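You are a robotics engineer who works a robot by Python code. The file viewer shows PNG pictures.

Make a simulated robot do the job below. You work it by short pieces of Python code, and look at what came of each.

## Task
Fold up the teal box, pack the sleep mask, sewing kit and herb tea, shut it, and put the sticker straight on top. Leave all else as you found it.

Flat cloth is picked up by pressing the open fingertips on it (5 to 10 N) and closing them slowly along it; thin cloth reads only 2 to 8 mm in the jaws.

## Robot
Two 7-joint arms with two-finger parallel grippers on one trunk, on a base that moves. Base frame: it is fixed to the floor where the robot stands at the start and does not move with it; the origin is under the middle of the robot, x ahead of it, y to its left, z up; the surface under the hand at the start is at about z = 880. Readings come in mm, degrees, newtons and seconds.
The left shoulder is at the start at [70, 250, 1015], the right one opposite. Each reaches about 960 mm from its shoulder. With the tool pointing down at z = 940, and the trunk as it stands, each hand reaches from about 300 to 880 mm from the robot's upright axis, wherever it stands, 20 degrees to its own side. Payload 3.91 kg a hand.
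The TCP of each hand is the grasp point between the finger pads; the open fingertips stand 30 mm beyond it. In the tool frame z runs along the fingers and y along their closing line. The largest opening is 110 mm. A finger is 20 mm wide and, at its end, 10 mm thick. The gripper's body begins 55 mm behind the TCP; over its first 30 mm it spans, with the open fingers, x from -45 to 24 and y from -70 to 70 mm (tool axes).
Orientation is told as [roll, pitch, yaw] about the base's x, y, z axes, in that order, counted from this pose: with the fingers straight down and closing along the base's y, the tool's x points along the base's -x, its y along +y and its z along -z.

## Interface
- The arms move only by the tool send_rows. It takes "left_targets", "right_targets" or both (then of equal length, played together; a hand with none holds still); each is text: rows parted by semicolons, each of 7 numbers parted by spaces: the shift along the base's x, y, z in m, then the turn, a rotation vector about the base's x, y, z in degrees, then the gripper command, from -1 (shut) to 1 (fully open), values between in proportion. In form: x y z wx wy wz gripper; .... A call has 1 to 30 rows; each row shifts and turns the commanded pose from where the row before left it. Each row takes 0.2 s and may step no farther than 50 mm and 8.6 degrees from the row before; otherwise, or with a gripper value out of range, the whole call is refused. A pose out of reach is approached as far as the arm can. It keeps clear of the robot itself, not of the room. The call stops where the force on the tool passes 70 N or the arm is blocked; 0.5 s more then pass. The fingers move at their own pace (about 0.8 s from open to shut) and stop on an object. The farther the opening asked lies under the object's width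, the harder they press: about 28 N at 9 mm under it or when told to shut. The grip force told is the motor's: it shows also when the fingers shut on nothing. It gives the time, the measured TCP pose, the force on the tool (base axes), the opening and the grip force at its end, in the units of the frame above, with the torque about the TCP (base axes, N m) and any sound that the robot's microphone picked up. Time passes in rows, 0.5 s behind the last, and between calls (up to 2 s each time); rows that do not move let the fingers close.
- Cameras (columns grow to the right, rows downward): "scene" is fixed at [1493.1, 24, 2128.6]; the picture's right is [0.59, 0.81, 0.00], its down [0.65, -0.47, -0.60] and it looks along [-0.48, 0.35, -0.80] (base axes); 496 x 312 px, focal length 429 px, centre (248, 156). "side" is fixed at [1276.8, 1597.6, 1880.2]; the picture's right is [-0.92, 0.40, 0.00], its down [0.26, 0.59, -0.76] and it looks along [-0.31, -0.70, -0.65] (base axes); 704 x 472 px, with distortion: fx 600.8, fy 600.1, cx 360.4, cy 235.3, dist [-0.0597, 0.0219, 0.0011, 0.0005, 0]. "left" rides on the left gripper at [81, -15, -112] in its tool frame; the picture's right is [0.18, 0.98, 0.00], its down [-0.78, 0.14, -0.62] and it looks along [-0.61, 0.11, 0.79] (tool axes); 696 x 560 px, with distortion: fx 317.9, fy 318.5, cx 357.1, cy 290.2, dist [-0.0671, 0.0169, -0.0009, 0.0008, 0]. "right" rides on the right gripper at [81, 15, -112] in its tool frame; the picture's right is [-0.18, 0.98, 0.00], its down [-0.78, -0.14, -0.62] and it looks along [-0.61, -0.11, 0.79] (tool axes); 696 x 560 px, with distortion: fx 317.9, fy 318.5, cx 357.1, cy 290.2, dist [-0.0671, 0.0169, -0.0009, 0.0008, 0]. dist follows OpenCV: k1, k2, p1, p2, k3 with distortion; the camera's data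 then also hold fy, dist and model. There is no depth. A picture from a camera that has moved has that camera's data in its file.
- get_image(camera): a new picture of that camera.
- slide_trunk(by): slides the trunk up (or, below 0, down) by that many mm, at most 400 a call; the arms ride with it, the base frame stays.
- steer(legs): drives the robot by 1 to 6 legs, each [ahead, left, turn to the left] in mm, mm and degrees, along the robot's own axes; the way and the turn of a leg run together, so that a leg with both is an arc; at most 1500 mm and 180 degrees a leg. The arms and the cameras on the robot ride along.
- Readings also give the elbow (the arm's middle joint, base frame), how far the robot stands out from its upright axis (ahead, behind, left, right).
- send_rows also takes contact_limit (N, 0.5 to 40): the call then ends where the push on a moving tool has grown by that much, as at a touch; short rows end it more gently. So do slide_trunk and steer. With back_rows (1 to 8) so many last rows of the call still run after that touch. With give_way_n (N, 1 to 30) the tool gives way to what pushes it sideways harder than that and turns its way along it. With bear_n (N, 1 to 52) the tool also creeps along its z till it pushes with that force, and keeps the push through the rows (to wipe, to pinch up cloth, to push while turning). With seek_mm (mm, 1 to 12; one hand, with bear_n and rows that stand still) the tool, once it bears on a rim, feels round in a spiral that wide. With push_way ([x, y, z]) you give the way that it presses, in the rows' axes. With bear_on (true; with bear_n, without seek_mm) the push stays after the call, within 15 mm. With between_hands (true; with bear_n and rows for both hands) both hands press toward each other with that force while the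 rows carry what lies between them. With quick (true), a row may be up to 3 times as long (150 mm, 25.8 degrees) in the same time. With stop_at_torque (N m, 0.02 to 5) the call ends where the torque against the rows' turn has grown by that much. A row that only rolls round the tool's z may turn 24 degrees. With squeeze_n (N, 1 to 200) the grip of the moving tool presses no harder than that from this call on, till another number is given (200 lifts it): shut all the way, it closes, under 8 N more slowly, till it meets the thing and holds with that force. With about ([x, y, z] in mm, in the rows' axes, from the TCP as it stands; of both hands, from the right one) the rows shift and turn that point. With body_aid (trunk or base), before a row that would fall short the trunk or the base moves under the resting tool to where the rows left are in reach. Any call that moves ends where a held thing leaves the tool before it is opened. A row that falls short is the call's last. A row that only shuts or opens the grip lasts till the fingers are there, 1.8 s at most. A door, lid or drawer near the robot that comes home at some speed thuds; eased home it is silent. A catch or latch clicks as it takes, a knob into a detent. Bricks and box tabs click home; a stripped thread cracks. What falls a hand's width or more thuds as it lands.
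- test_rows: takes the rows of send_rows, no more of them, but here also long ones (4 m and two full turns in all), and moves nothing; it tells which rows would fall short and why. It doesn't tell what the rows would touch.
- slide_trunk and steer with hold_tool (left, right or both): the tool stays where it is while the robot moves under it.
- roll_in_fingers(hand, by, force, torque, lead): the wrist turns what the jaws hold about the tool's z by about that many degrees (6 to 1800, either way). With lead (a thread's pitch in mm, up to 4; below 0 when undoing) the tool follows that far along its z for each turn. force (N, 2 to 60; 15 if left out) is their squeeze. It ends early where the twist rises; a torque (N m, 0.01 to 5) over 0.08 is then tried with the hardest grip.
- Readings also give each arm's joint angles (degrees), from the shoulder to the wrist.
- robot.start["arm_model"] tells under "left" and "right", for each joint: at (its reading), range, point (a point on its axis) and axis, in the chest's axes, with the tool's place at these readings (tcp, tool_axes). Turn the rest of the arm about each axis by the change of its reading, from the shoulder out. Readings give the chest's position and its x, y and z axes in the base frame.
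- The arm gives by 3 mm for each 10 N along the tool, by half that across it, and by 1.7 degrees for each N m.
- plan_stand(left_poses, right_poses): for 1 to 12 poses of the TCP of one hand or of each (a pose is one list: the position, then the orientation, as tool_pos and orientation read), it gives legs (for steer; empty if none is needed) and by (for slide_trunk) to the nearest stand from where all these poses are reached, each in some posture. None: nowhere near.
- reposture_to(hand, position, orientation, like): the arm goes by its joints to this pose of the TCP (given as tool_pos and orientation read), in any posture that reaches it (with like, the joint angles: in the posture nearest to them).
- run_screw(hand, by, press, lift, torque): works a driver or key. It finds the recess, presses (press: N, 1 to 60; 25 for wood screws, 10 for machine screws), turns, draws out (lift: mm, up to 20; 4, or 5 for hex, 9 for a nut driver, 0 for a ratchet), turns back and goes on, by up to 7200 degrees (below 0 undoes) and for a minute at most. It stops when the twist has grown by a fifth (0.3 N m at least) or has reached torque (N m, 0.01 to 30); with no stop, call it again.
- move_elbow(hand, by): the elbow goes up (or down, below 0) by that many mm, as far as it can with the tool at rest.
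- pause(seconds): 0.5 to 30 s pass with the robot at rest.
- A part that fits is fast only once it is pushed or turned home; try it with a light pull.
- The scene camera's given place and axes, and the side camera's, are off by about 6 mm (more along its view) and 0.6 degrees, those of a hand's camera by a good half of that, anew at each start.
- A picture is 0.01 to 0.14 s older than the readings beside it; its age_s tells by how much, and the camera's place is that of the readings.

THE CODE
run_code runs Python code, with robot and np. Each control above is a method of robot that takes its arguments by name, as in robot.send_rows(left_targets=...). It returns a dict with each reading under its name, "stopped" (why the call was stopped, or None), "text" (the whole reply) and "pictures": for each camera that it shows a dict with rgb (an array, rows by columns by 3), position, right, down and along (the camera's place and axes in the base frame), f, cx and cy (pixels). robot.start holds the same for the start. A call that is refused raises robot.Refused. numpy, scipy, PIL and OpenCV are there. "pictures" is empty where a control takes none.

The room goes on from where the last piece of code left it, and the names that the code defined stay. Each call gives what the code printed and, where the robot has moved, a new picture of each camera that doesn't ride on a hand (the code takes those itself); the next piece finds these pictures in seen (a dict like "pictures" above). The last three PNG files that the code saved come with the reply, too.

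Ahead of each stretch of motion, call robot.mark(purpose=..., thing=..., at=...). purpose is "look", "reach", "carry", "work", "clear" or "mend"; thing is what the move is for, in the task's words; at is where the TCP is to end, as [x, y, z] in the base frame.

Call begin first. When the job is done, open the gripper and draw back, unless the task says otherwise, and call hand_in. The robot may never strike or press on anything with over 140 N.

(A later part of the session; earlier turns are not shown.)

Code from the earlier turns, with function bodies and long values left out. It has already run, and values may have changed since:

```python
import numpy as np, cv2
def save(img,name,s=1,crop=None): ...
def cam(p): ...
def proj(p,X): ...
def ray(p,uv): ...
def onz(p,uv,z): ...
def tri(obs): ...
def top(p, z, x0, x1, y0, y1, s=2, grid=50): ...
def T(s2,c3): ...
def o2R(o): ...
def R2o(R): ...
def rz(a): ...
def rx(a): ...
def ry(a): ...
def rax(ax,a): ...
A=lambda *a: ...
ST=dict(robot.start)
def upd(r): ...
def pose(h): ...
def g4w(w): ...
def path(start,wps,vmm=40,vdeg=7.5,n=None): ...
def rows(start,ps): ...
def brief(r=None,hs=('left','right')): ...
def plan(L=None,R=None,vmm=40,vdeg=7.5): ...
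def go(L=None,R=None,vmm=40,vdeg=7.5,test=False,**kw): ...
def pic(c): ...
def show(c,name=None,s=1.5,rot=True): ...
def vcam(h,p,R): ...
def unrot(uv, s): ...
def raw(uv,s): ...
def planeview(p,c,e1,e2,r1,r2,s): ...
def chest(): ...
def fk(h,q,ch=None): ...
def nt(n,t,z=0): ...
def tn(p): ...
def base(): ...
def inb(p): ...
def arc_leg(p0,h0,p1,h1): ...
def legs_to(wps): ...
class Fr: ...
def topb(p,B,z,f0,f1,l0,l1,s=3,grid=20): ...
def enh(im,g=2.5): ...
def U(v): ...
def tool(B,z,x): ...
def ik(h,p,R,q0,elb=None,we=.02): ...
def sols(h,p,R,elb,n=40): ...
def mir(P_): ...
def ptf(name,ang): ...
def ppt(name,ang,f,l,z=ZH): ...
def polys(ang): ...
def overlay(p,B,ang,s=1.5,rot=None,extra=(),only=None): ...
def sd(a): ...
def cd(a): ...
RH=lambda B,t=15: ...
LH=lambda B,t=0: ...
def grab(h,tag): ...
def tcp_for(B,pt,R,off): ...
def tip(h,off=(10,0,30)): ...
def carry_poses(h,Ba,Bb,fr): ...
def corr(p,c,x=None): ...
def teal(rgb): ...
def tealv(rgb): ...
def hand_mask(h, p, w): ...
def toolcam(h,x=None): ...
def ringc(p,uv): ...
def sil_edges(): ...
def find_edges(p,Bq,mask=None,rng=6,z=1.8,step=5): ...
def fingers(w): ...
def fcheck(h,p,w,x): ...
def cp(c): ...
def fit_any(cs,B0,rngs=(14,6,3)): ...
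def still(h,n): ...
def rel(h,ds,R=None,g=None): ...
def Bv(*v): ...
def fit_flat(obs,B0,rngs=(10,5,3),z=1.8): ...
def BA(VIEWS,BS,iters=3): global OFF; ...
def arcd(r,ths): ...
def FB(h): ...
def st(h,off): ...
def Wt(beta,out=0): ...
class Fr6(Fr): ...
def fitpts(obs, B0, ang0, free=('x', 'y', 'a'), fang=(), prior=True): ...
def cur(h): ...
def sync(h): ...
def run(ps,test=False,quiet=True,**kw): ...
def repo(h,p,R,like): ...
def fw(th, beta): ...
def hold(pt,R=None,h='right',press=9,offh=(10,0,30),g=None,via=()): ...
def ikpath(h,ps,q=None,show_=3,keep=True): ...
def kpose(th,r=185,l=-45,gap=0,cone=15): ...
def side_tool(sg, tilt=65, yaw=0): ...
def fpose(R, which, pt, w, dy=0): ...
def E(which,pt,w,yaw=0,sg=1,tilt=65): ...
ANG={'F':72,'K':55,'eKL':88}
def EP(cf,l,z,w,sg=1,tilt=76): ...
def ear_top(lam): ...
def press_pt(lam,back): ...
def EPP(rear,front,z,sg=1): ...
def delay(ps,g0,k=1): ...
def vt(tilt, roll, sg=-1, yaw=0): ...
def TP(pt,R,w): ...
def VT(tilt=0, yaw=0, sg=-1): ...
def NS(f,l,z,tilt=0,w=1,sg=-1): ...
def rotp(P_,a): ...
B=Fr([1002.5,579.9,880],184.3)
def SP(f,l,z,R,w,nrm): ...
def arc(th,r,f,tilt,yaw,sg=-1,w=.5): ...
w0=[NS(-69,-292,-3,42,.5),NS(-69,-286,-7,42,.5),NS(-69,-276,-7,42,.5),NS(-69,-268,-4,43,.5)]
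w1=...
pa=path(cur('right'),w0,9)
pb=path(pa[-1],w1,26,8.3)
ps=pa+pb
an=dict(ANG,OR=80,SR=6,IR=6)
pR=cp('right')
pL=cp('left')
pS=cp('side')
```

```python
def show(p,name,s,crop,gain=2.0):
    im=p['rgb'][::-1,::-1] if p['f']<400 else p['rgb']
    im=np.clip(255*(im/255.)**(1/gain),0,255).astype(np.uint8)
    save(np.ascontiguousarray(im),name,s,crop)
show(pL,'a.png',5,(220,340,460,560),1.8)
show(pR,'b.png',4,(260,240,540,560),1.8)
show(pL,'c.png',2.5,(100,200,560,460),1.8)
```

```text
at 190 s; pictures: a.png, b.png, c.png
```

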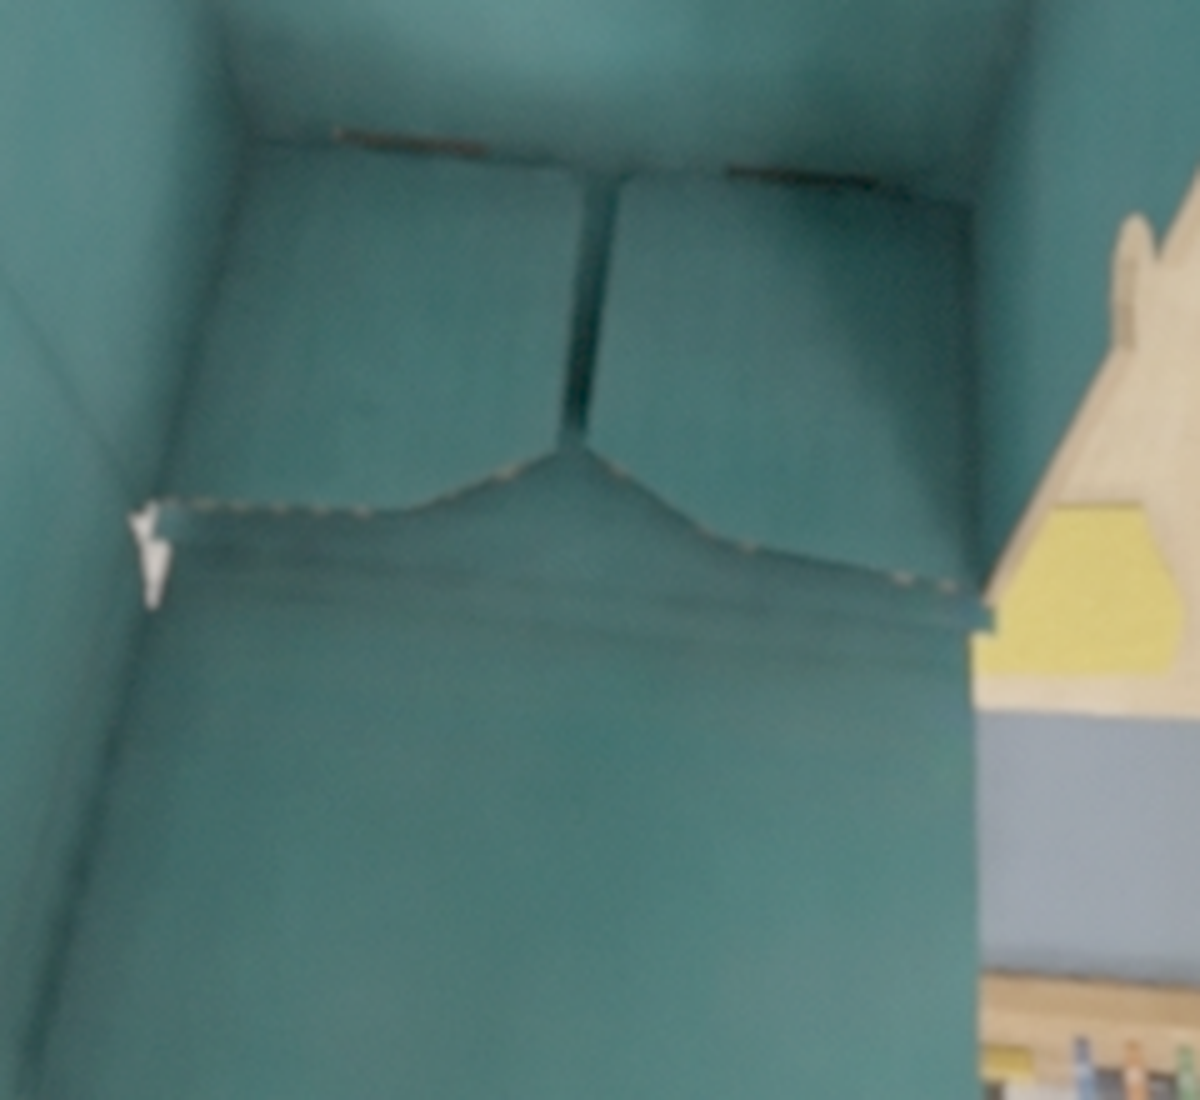

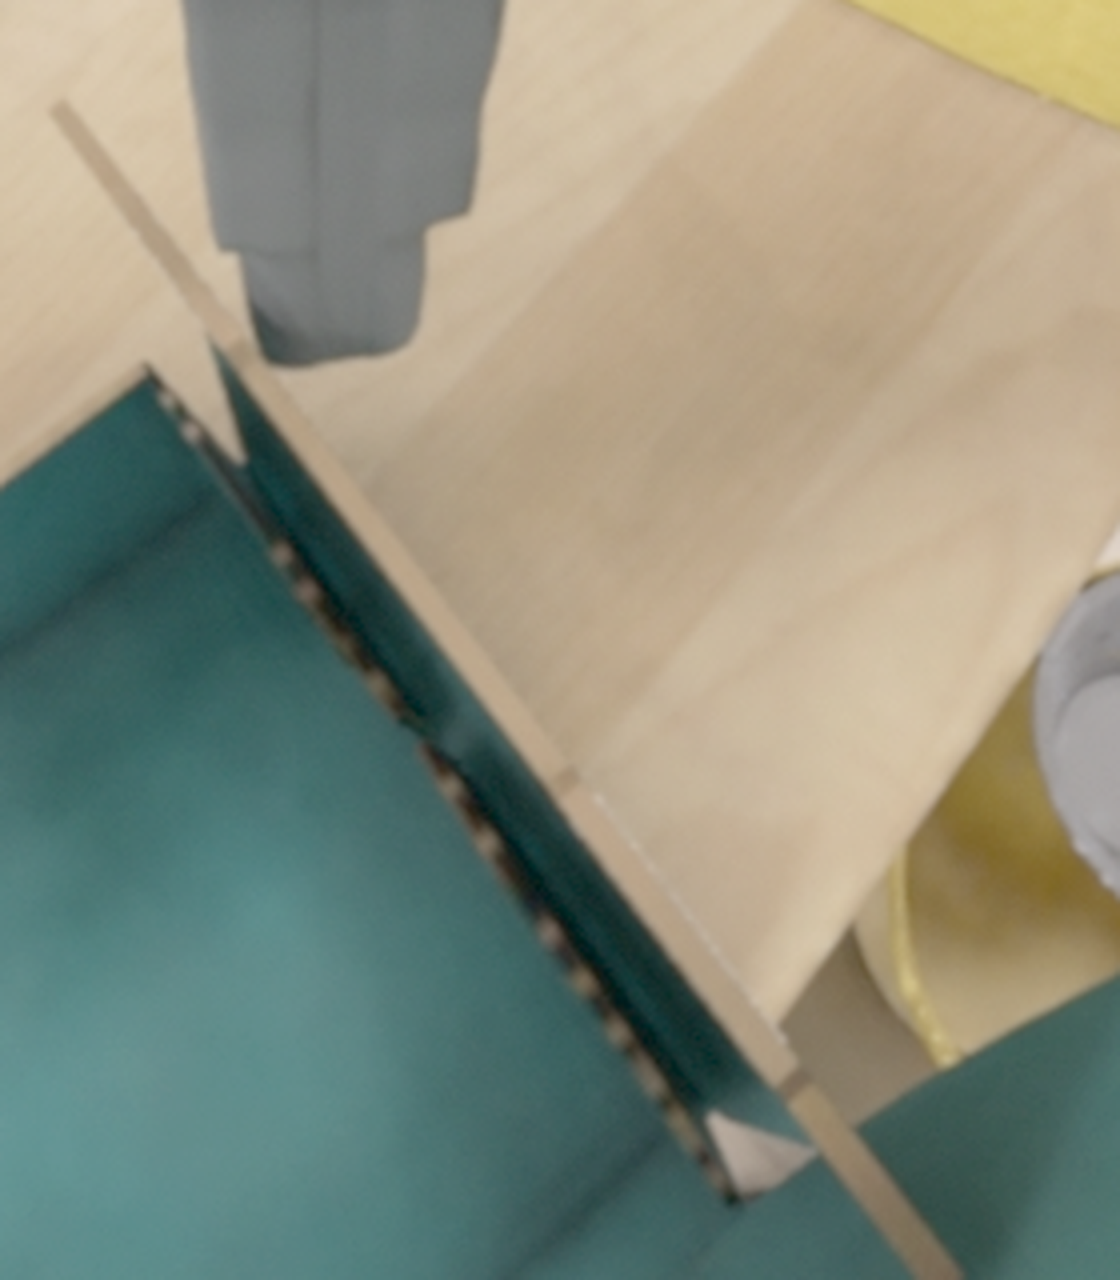

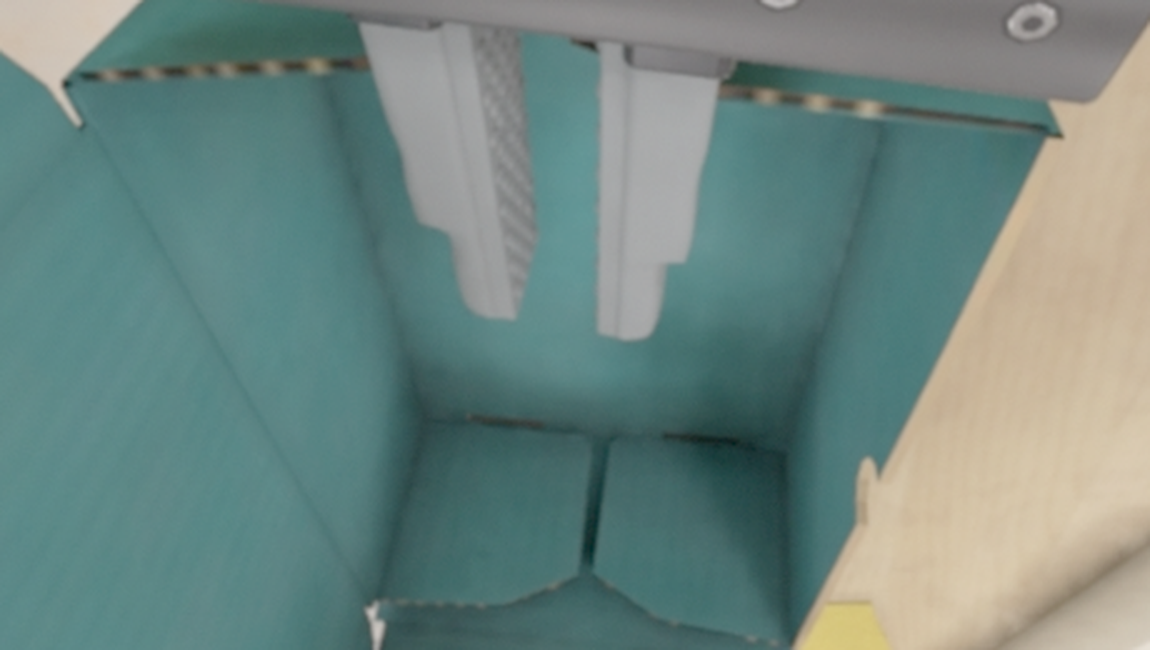

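```python
def ST_(lin,z,w,f=38,sg=-1,R=None):
    # straddle: lin = |l| of the inner finger's pad, z = tip height
    R=VT(0,-90,sg) if R is None else R
    return (tcp_for(B,(f,sg*(lin+w/2),z),R,(0,0,30)),R,g4w(w))
wp=[SP(36,-113,147,VT(6,-78),6,A(0,1,0)),SP(38,-97,143,VT(2,-87),22,A(0,1,0)),ST_(88,133,44),ST_(73,118,62),ST_(63,99,66),ST_(59,82,67),ST_(60,64,63)]
ps=delay(path(cur('right'),wp,14,7),cur('right')[2]); print(len(ps))
run({'right':ps},test=True)
robot.mark(purpose='work',thing='teal box, right inner wall',at=[float(x) for x in ps[-1][0]])
r=run({'right':ps}); st('right',(0,0,30)); st('left',(0,0,30)); brief(hs=('right',))
an=dict(ANG,OR=88,SR=60,IR=55)
pR=cp('right'); save(overlay(pR,B,an,1.5),'a.png')
pL=cp('left'); show(pL,'b.png',4,(200,320,480,560),1.8)
```

```text
11
11 rows; every row is in reach
right tip [ 37.2 -91.5  66.2] F [-0.3  0.7  2.4] w 62.9 None
left tip [ 0.1 64.6 72.4] F [ 0.9 -1.5 18.7] w 15.2 None
t 193.0 stopped: None
  right [958.5, 668.6, 976.2] [0.5, 0.1, -175.8] F [0.4, -0.7, 2.4] M [-0.08, -0.02, 0.04] w 62.9 0.1 elb [1074.0, 1018.6, 1123.4] q [58.5, 46.6, -66.2, 113.3, 70.6, -97.6, 70.5]
  > right joints allow a turn about the tool's z of: [110.0, -240.0]
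  > stops so far: 1, the hardest at 88 N
at 193 s; pictures: scene, side, a.png, b.png
```

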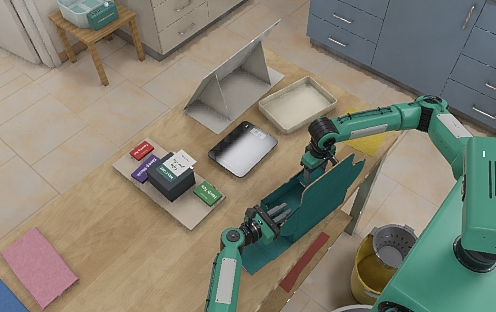

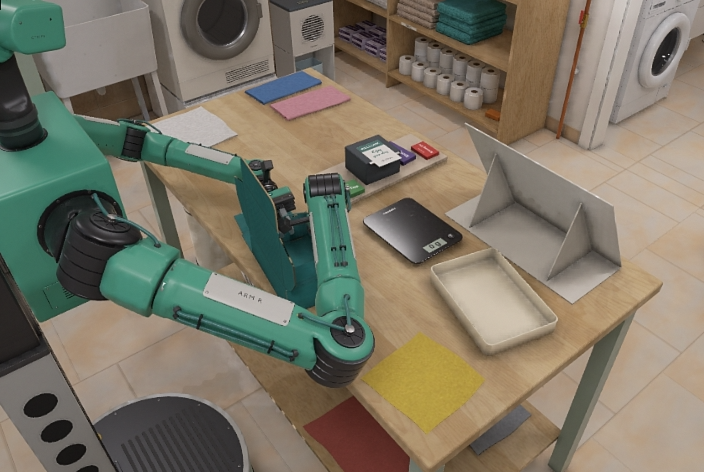

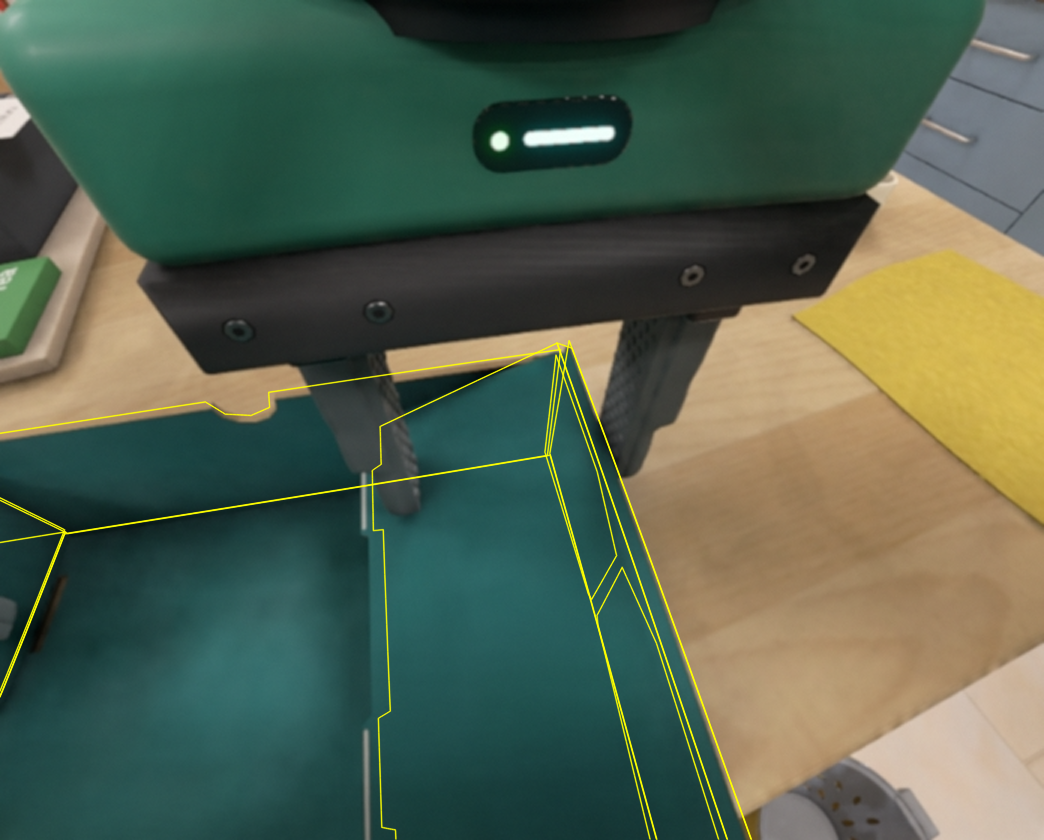

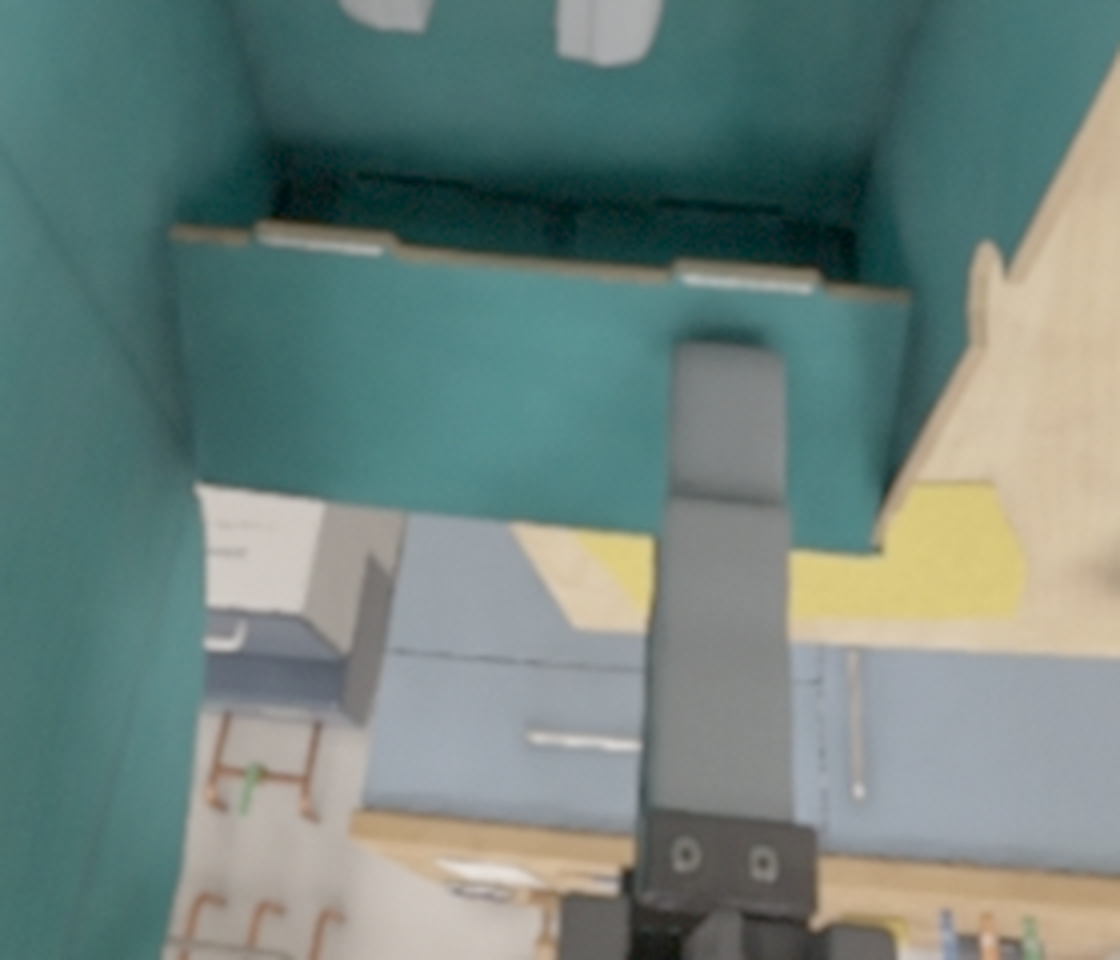

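```python
wp=[ST_(66,48,56),ST_(77,36,44.5),ST_(90,27,31),ST_(101,22,20),ST_(108,20,12.5),ST_(112,19,4)]
ps=delay(path(cur('right'),wp,8,7),cur('right')[2]); ps+= [ps[-1]]*2; print(len(ps))
robot.mark(purpose='work',thing='teal box, right inner wall',at=[float(x) for x in ps[-1][0]])
r=run({'right':ps}); st('right',(0,0,30)); st('left',(0,0,30)); brief(hs=('right',))
an=dict(ANG,OR=90,SR=90,IR=90)
pR=cp('right'); show(pR,'a.png',3,(200,180,540,560),1.6)
pL=cp('left'); show(pL,'b.png',4,(200,320,480,560),1.8)
```

```text
10
right tip [  36.7 -115.2   20.4] F [-0.9 -1.8  3.2] w 9.3 None
left tip [-0.2 64.9 73.3] F [ 0.   0.6 19. ] w 15.3 None
t 195.7 stopped: None
  right [957.3, 692.0, 930.4] [-0.1, -0.1, -175.7] F [0.8, 1.9, 3.2] M [-0.05, 0.0, 0.03] w 9.3 14.3 elb [1096.2, 1037.0, 1111.1] q [54.3, 49.2, -67.7, 111.9, 66.7, -92.8, 67.2]
  > right joints allow a turn about the tool's z of: [120.0, -240.0]
  > stops so far: 1, the hardest at 88 N
at 196 s; pictures: scene, side, a.png, b.png
```

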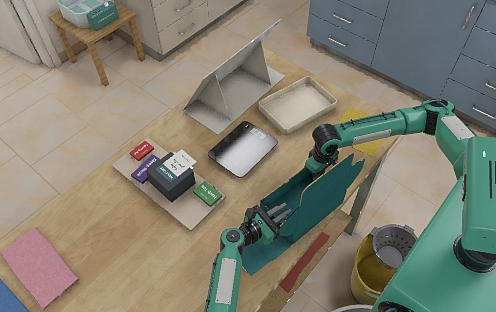

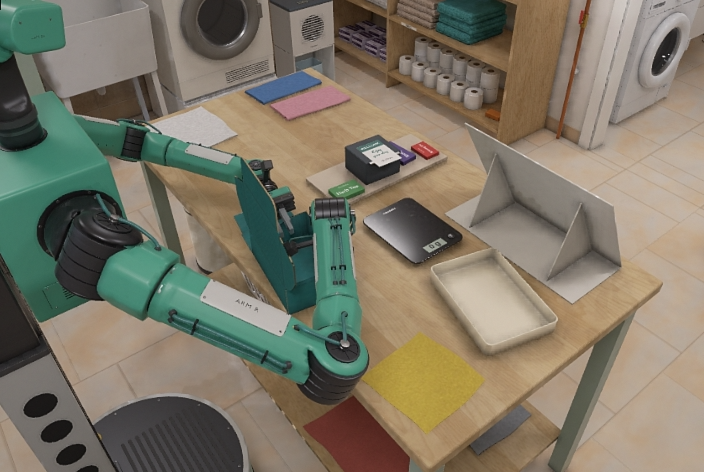

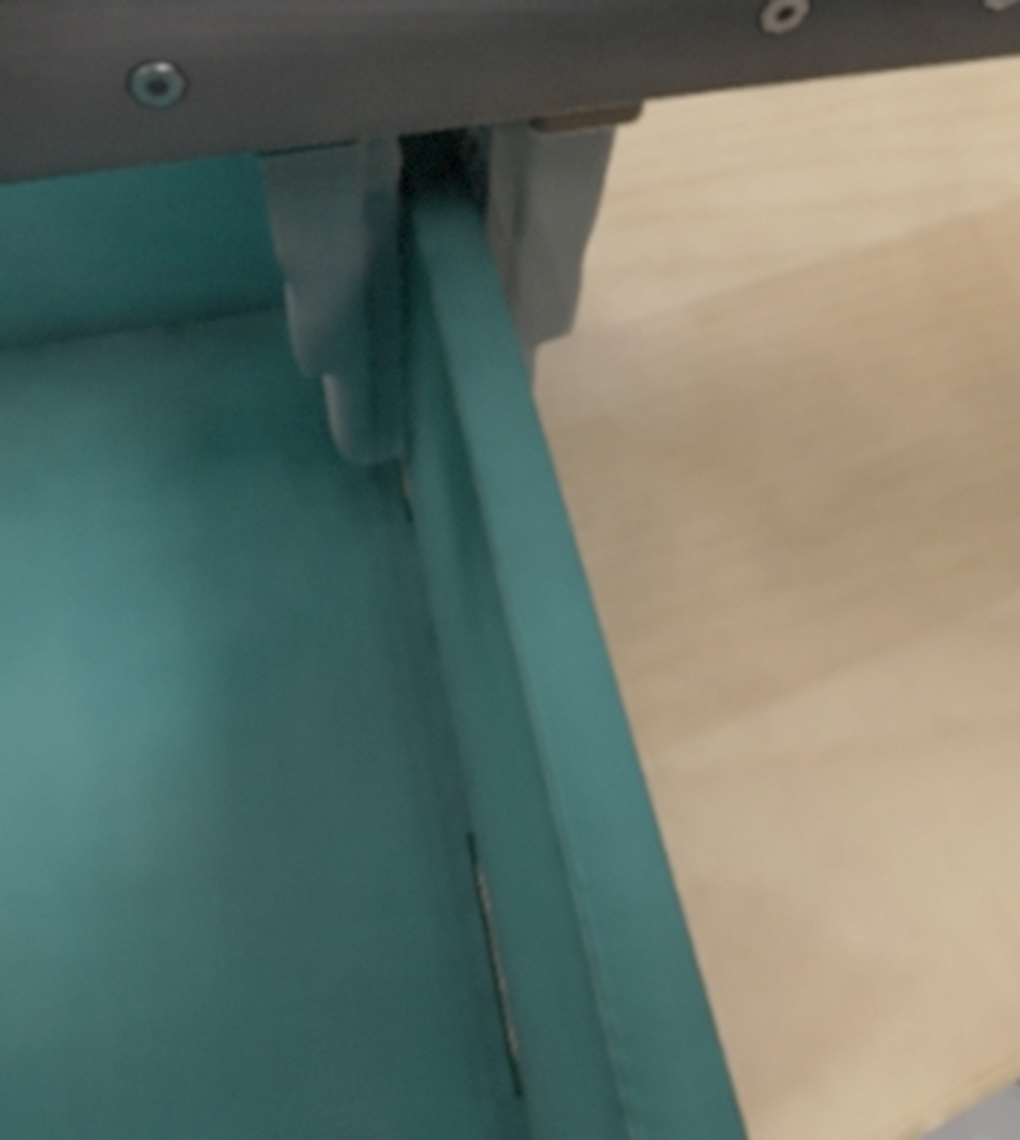

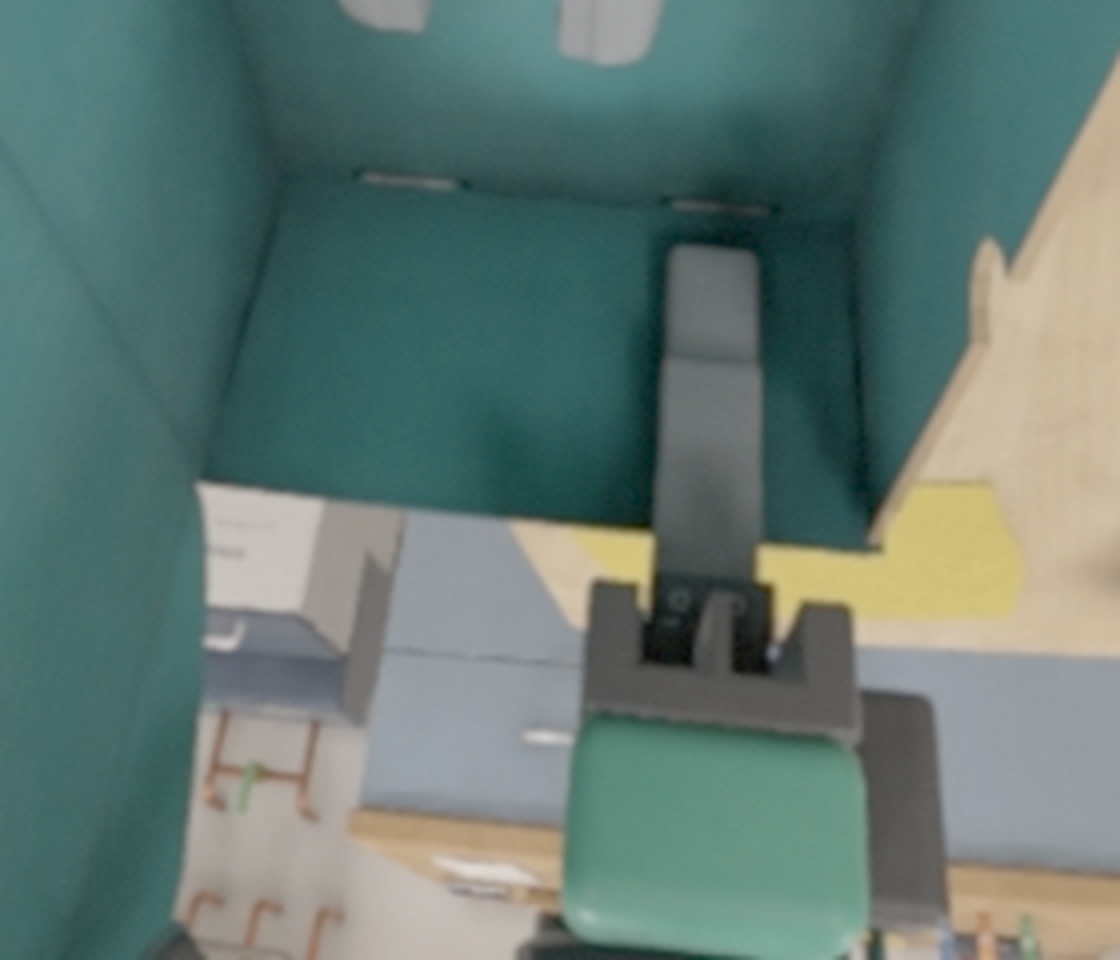

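```python
ps=rel('right',[A(0,0,0),A(0,0,-2),A(0,0,-3),A(0,0,-3),A(0,0,-3),A(0,0,0),A(0,0,0)],g=-1)
r=run({'right':ps}); st('right',(0,0,30)); st('left',(0,0,30)); print(r['text'][-400:]); print([k for k in r if k not in('pictures','text')])
pR=cp('right'); show(pR,'a.png',3,(200,180,540,560),1.6)
pL=cp('left'); show(pL,'b.png',4,(200,320,480,560),1.8)
```

```text
right tip [  37.  -115.    19.9] F [-4.5 -5.5 28.5] w 8.7 None
left tip [-0.6 64.9 73.6] F [ 1.7 -0.1 17.9] w 15.2 None
ght_elbow: [1093.1, 1032.9, 1110.3]
right joints allow a turn about the tool's z of: [120.0, -240.0]
trunk travel left (down, up): [-700.0, 240.0]
robot x, y, heading: [1511.2, 580.2, -165.9]
stands out: [599.0, 290.0, 532.0, 620.0]
chest position: [1513.1, 583.0, 1265.7]
chest axes: [[-0.9708, -0.2397, 0.0004], [0.2397, -0.9708, 0.0001], [0.0004, 0.0002, 1.0]]
stops so far: 1, the hardest at 88 N
['stopped', 't', 'left_tool_pos', 'left_orientation', 'left_wrist_force', 'left_mean force', 'left_moment', 'left_width', 'left_grip_force', 'left_joint angles', 'left_elbow', 'right_tool_pos', 'right_orientation', 'right_wrist_force', 'right_mean force', 'right_moment', 'right_width', 'right_grip_force', 'right_joint angles', 'right_elbow', "right joints allow a turn about the tool's z of", 'trunk travel left (down, up)', 'robot x, y, heading', 'stands out', 'chest position', 'chest axes', 'stops so far']
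at 198 s; pictures: scene, side, a.png, b.png
```

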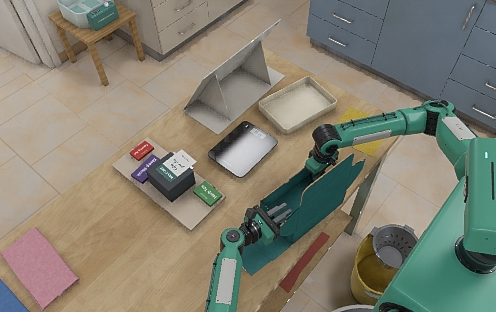

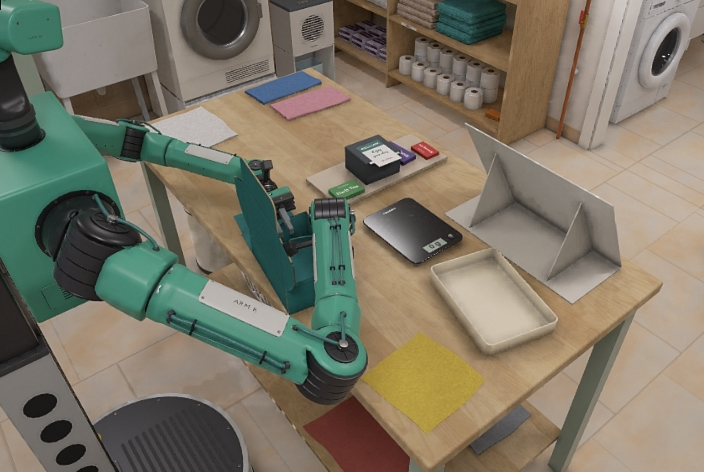

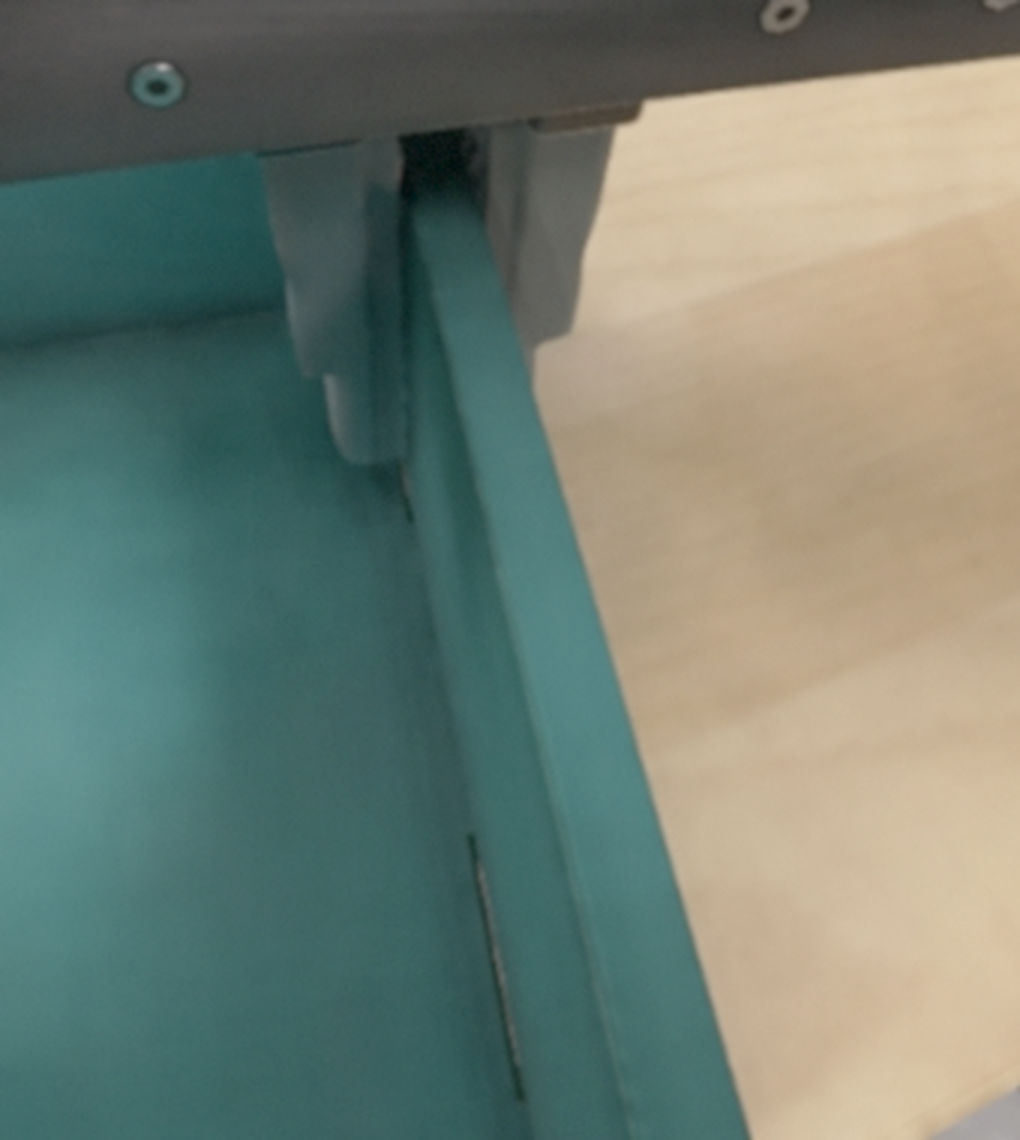

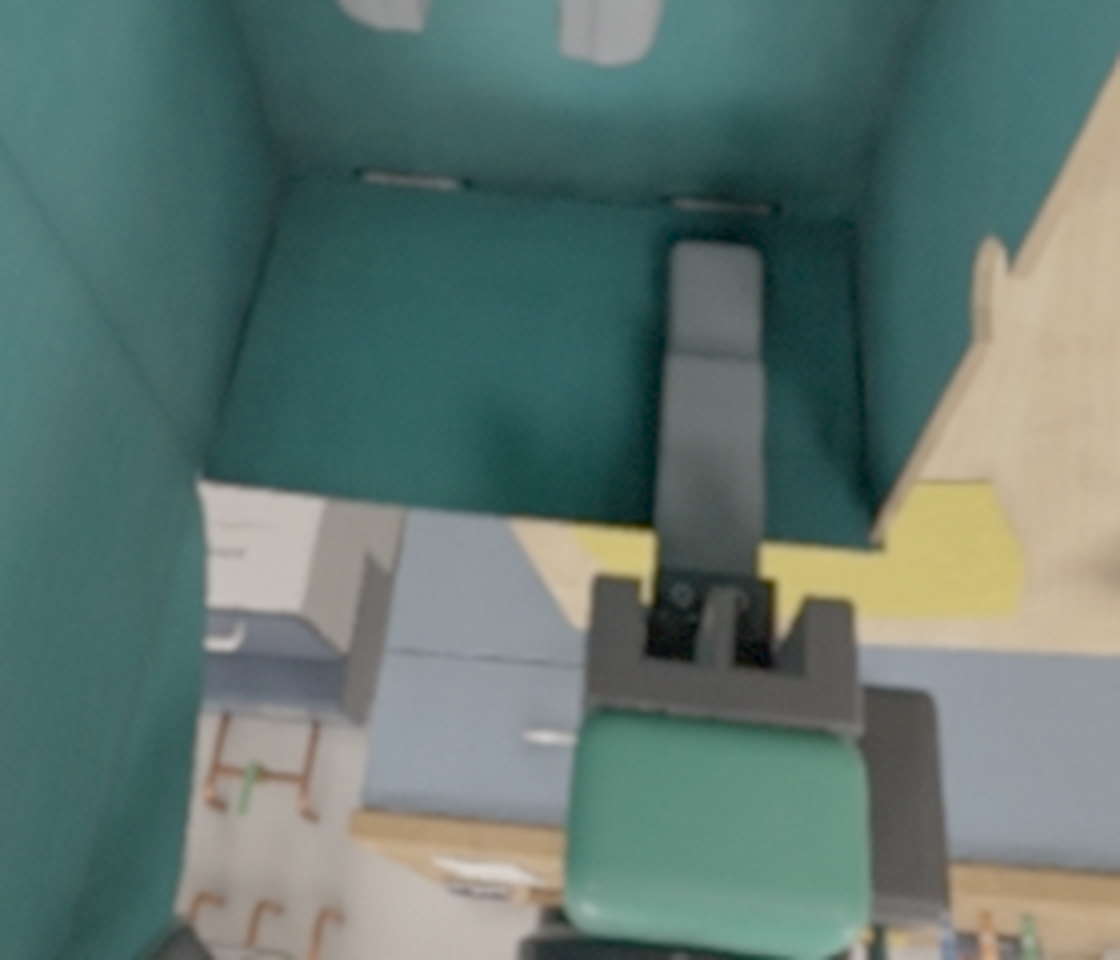

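```python
print(ST['right_grip_force'])
ps=[ST_(110,19.5,9.5)[:2]+(-1,),ST_(110,19.5,9.5)[:2]+(-1,),ST_(105,19.5,16),ST_(105,19.5,16),ST_(105,19.5,16)]
r=run({'right':ps}); st('right',(0,0,30)); st('left',(0,0,30)); print(ST['right_grip_force'])
pR=cp('right'); show(pR,'a.png',3,(200,180,540,560),1.6)
pL=cp('left'); show(pL,'b.png',4,(200,320,480,560),1.8)
```

```text
28.1
right tip [  38.3 -113.1   19.3] F [1.2 1.9 0.7] w 16.1 None
left tip [-0.2 64.9 73.4] F [-0.8  0.4 18. ] w 15.0 None
0.5
at 199 s; pictures: scene, side, a.png, b.png
```

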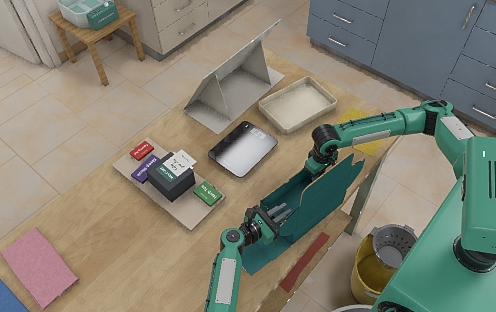

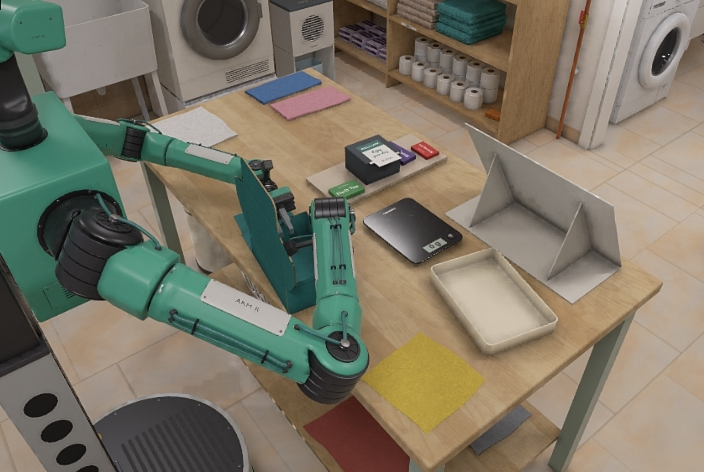

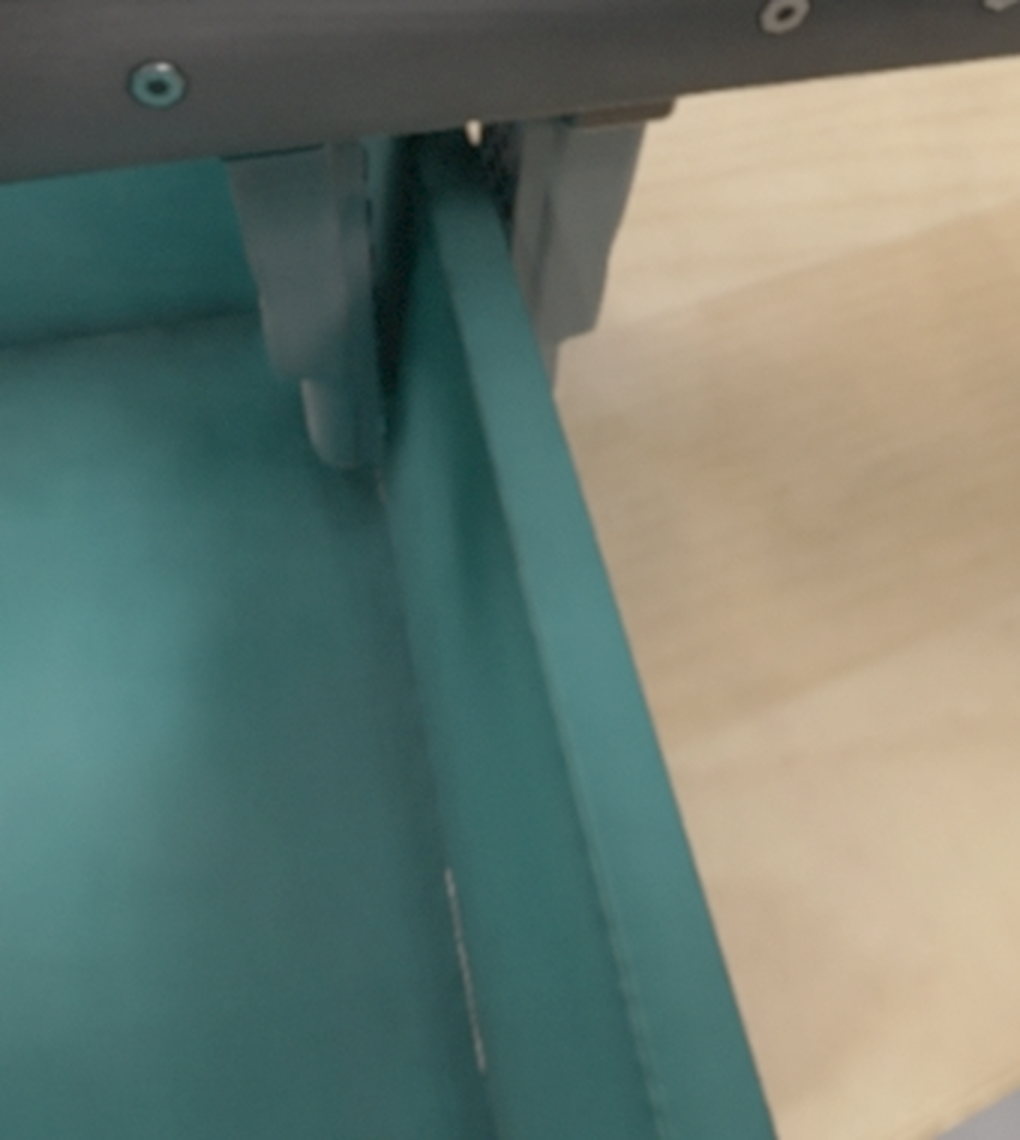

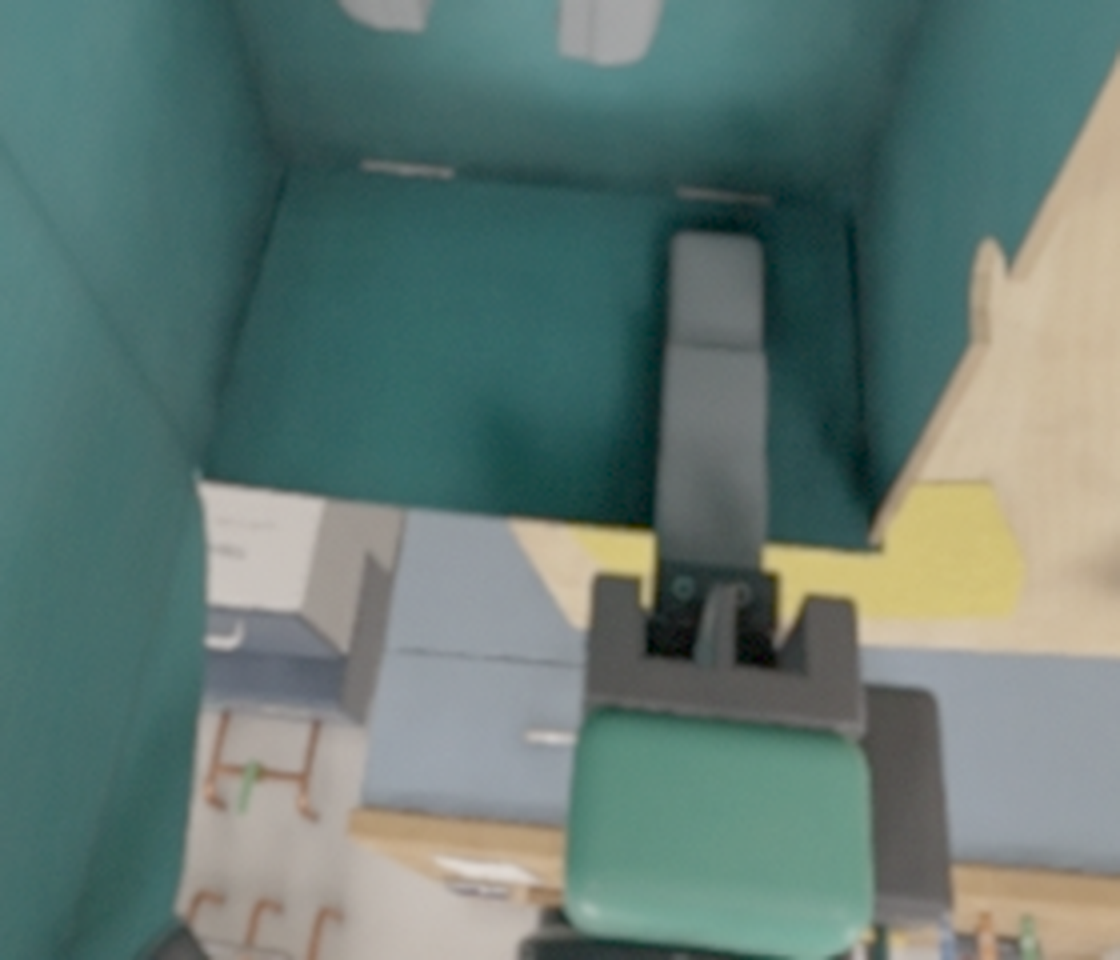

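```python
def PT(gam,dl=0,sg=-1): return tool(B,(-sd(gam),sg*sd(dl),-cd(gam)),(-1,0,0))
R22=PT(22,2)
wp=[ST_(107,19.5,13.5,f=10,R=PT(11,1)),ST_(110,19,12,f=-20,R=R22)]
ps=path(cur('right'),wp,14,5); ps=ps+[ST_(111.5,17,10,f=-20,R=R22)]
run({'right':ps+[ST_(111.5,5,10,f=-20,R=R22)]},test=True); q=ikpath('right',ps)
robot.mark(purpose='work',thing='teal box, right inner wall (press tabs home)',at=[float(x) for x in ST_(111.5,12,10,f=-20,R=R22)[0]])
r=run({'right':ps}); st('right',(0,0,30)); st('left',(0,0,30)); print(ST['right_grip_force'])
pR=cp('right'); show(pR,'a.png',3,(200,180,540,560),1.6)
pL=cp('left'); show(pL,'b.png',4,(200,320,480,560),1.8)
```

```text
7 rows; every row is in reach
0 [ 54.  48. -68. 110.  70. -95.  67.] e 0.0 elb [-121. -444.  227.] wr [  44. -112.  239.] tcp [  29. -113.   49.]
3 [  54.   46.  -67.  107.   81. -101.   67.] e 0.0 elb [-117. -435.  221.] wr [  58. -109.  229.] tcp [   1. -114.   48.]
5 [  54.   46.  -67.  106.   84. -103.   67.] e 0.0 elb [-117. -433.  218.] wr [  62. -109.  221.] tcp [  -9. -115.   45.]
right tip [ -19.  -116.9   19.4] F [2.  2.2 5.3] w 11.0 None
left tip [-0.3 64.8 73.2] F [-0.2 -0.6 18.9] w 14.9 None
5.0
at 201 s; pictures: scene, side, a.png, b.png
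```

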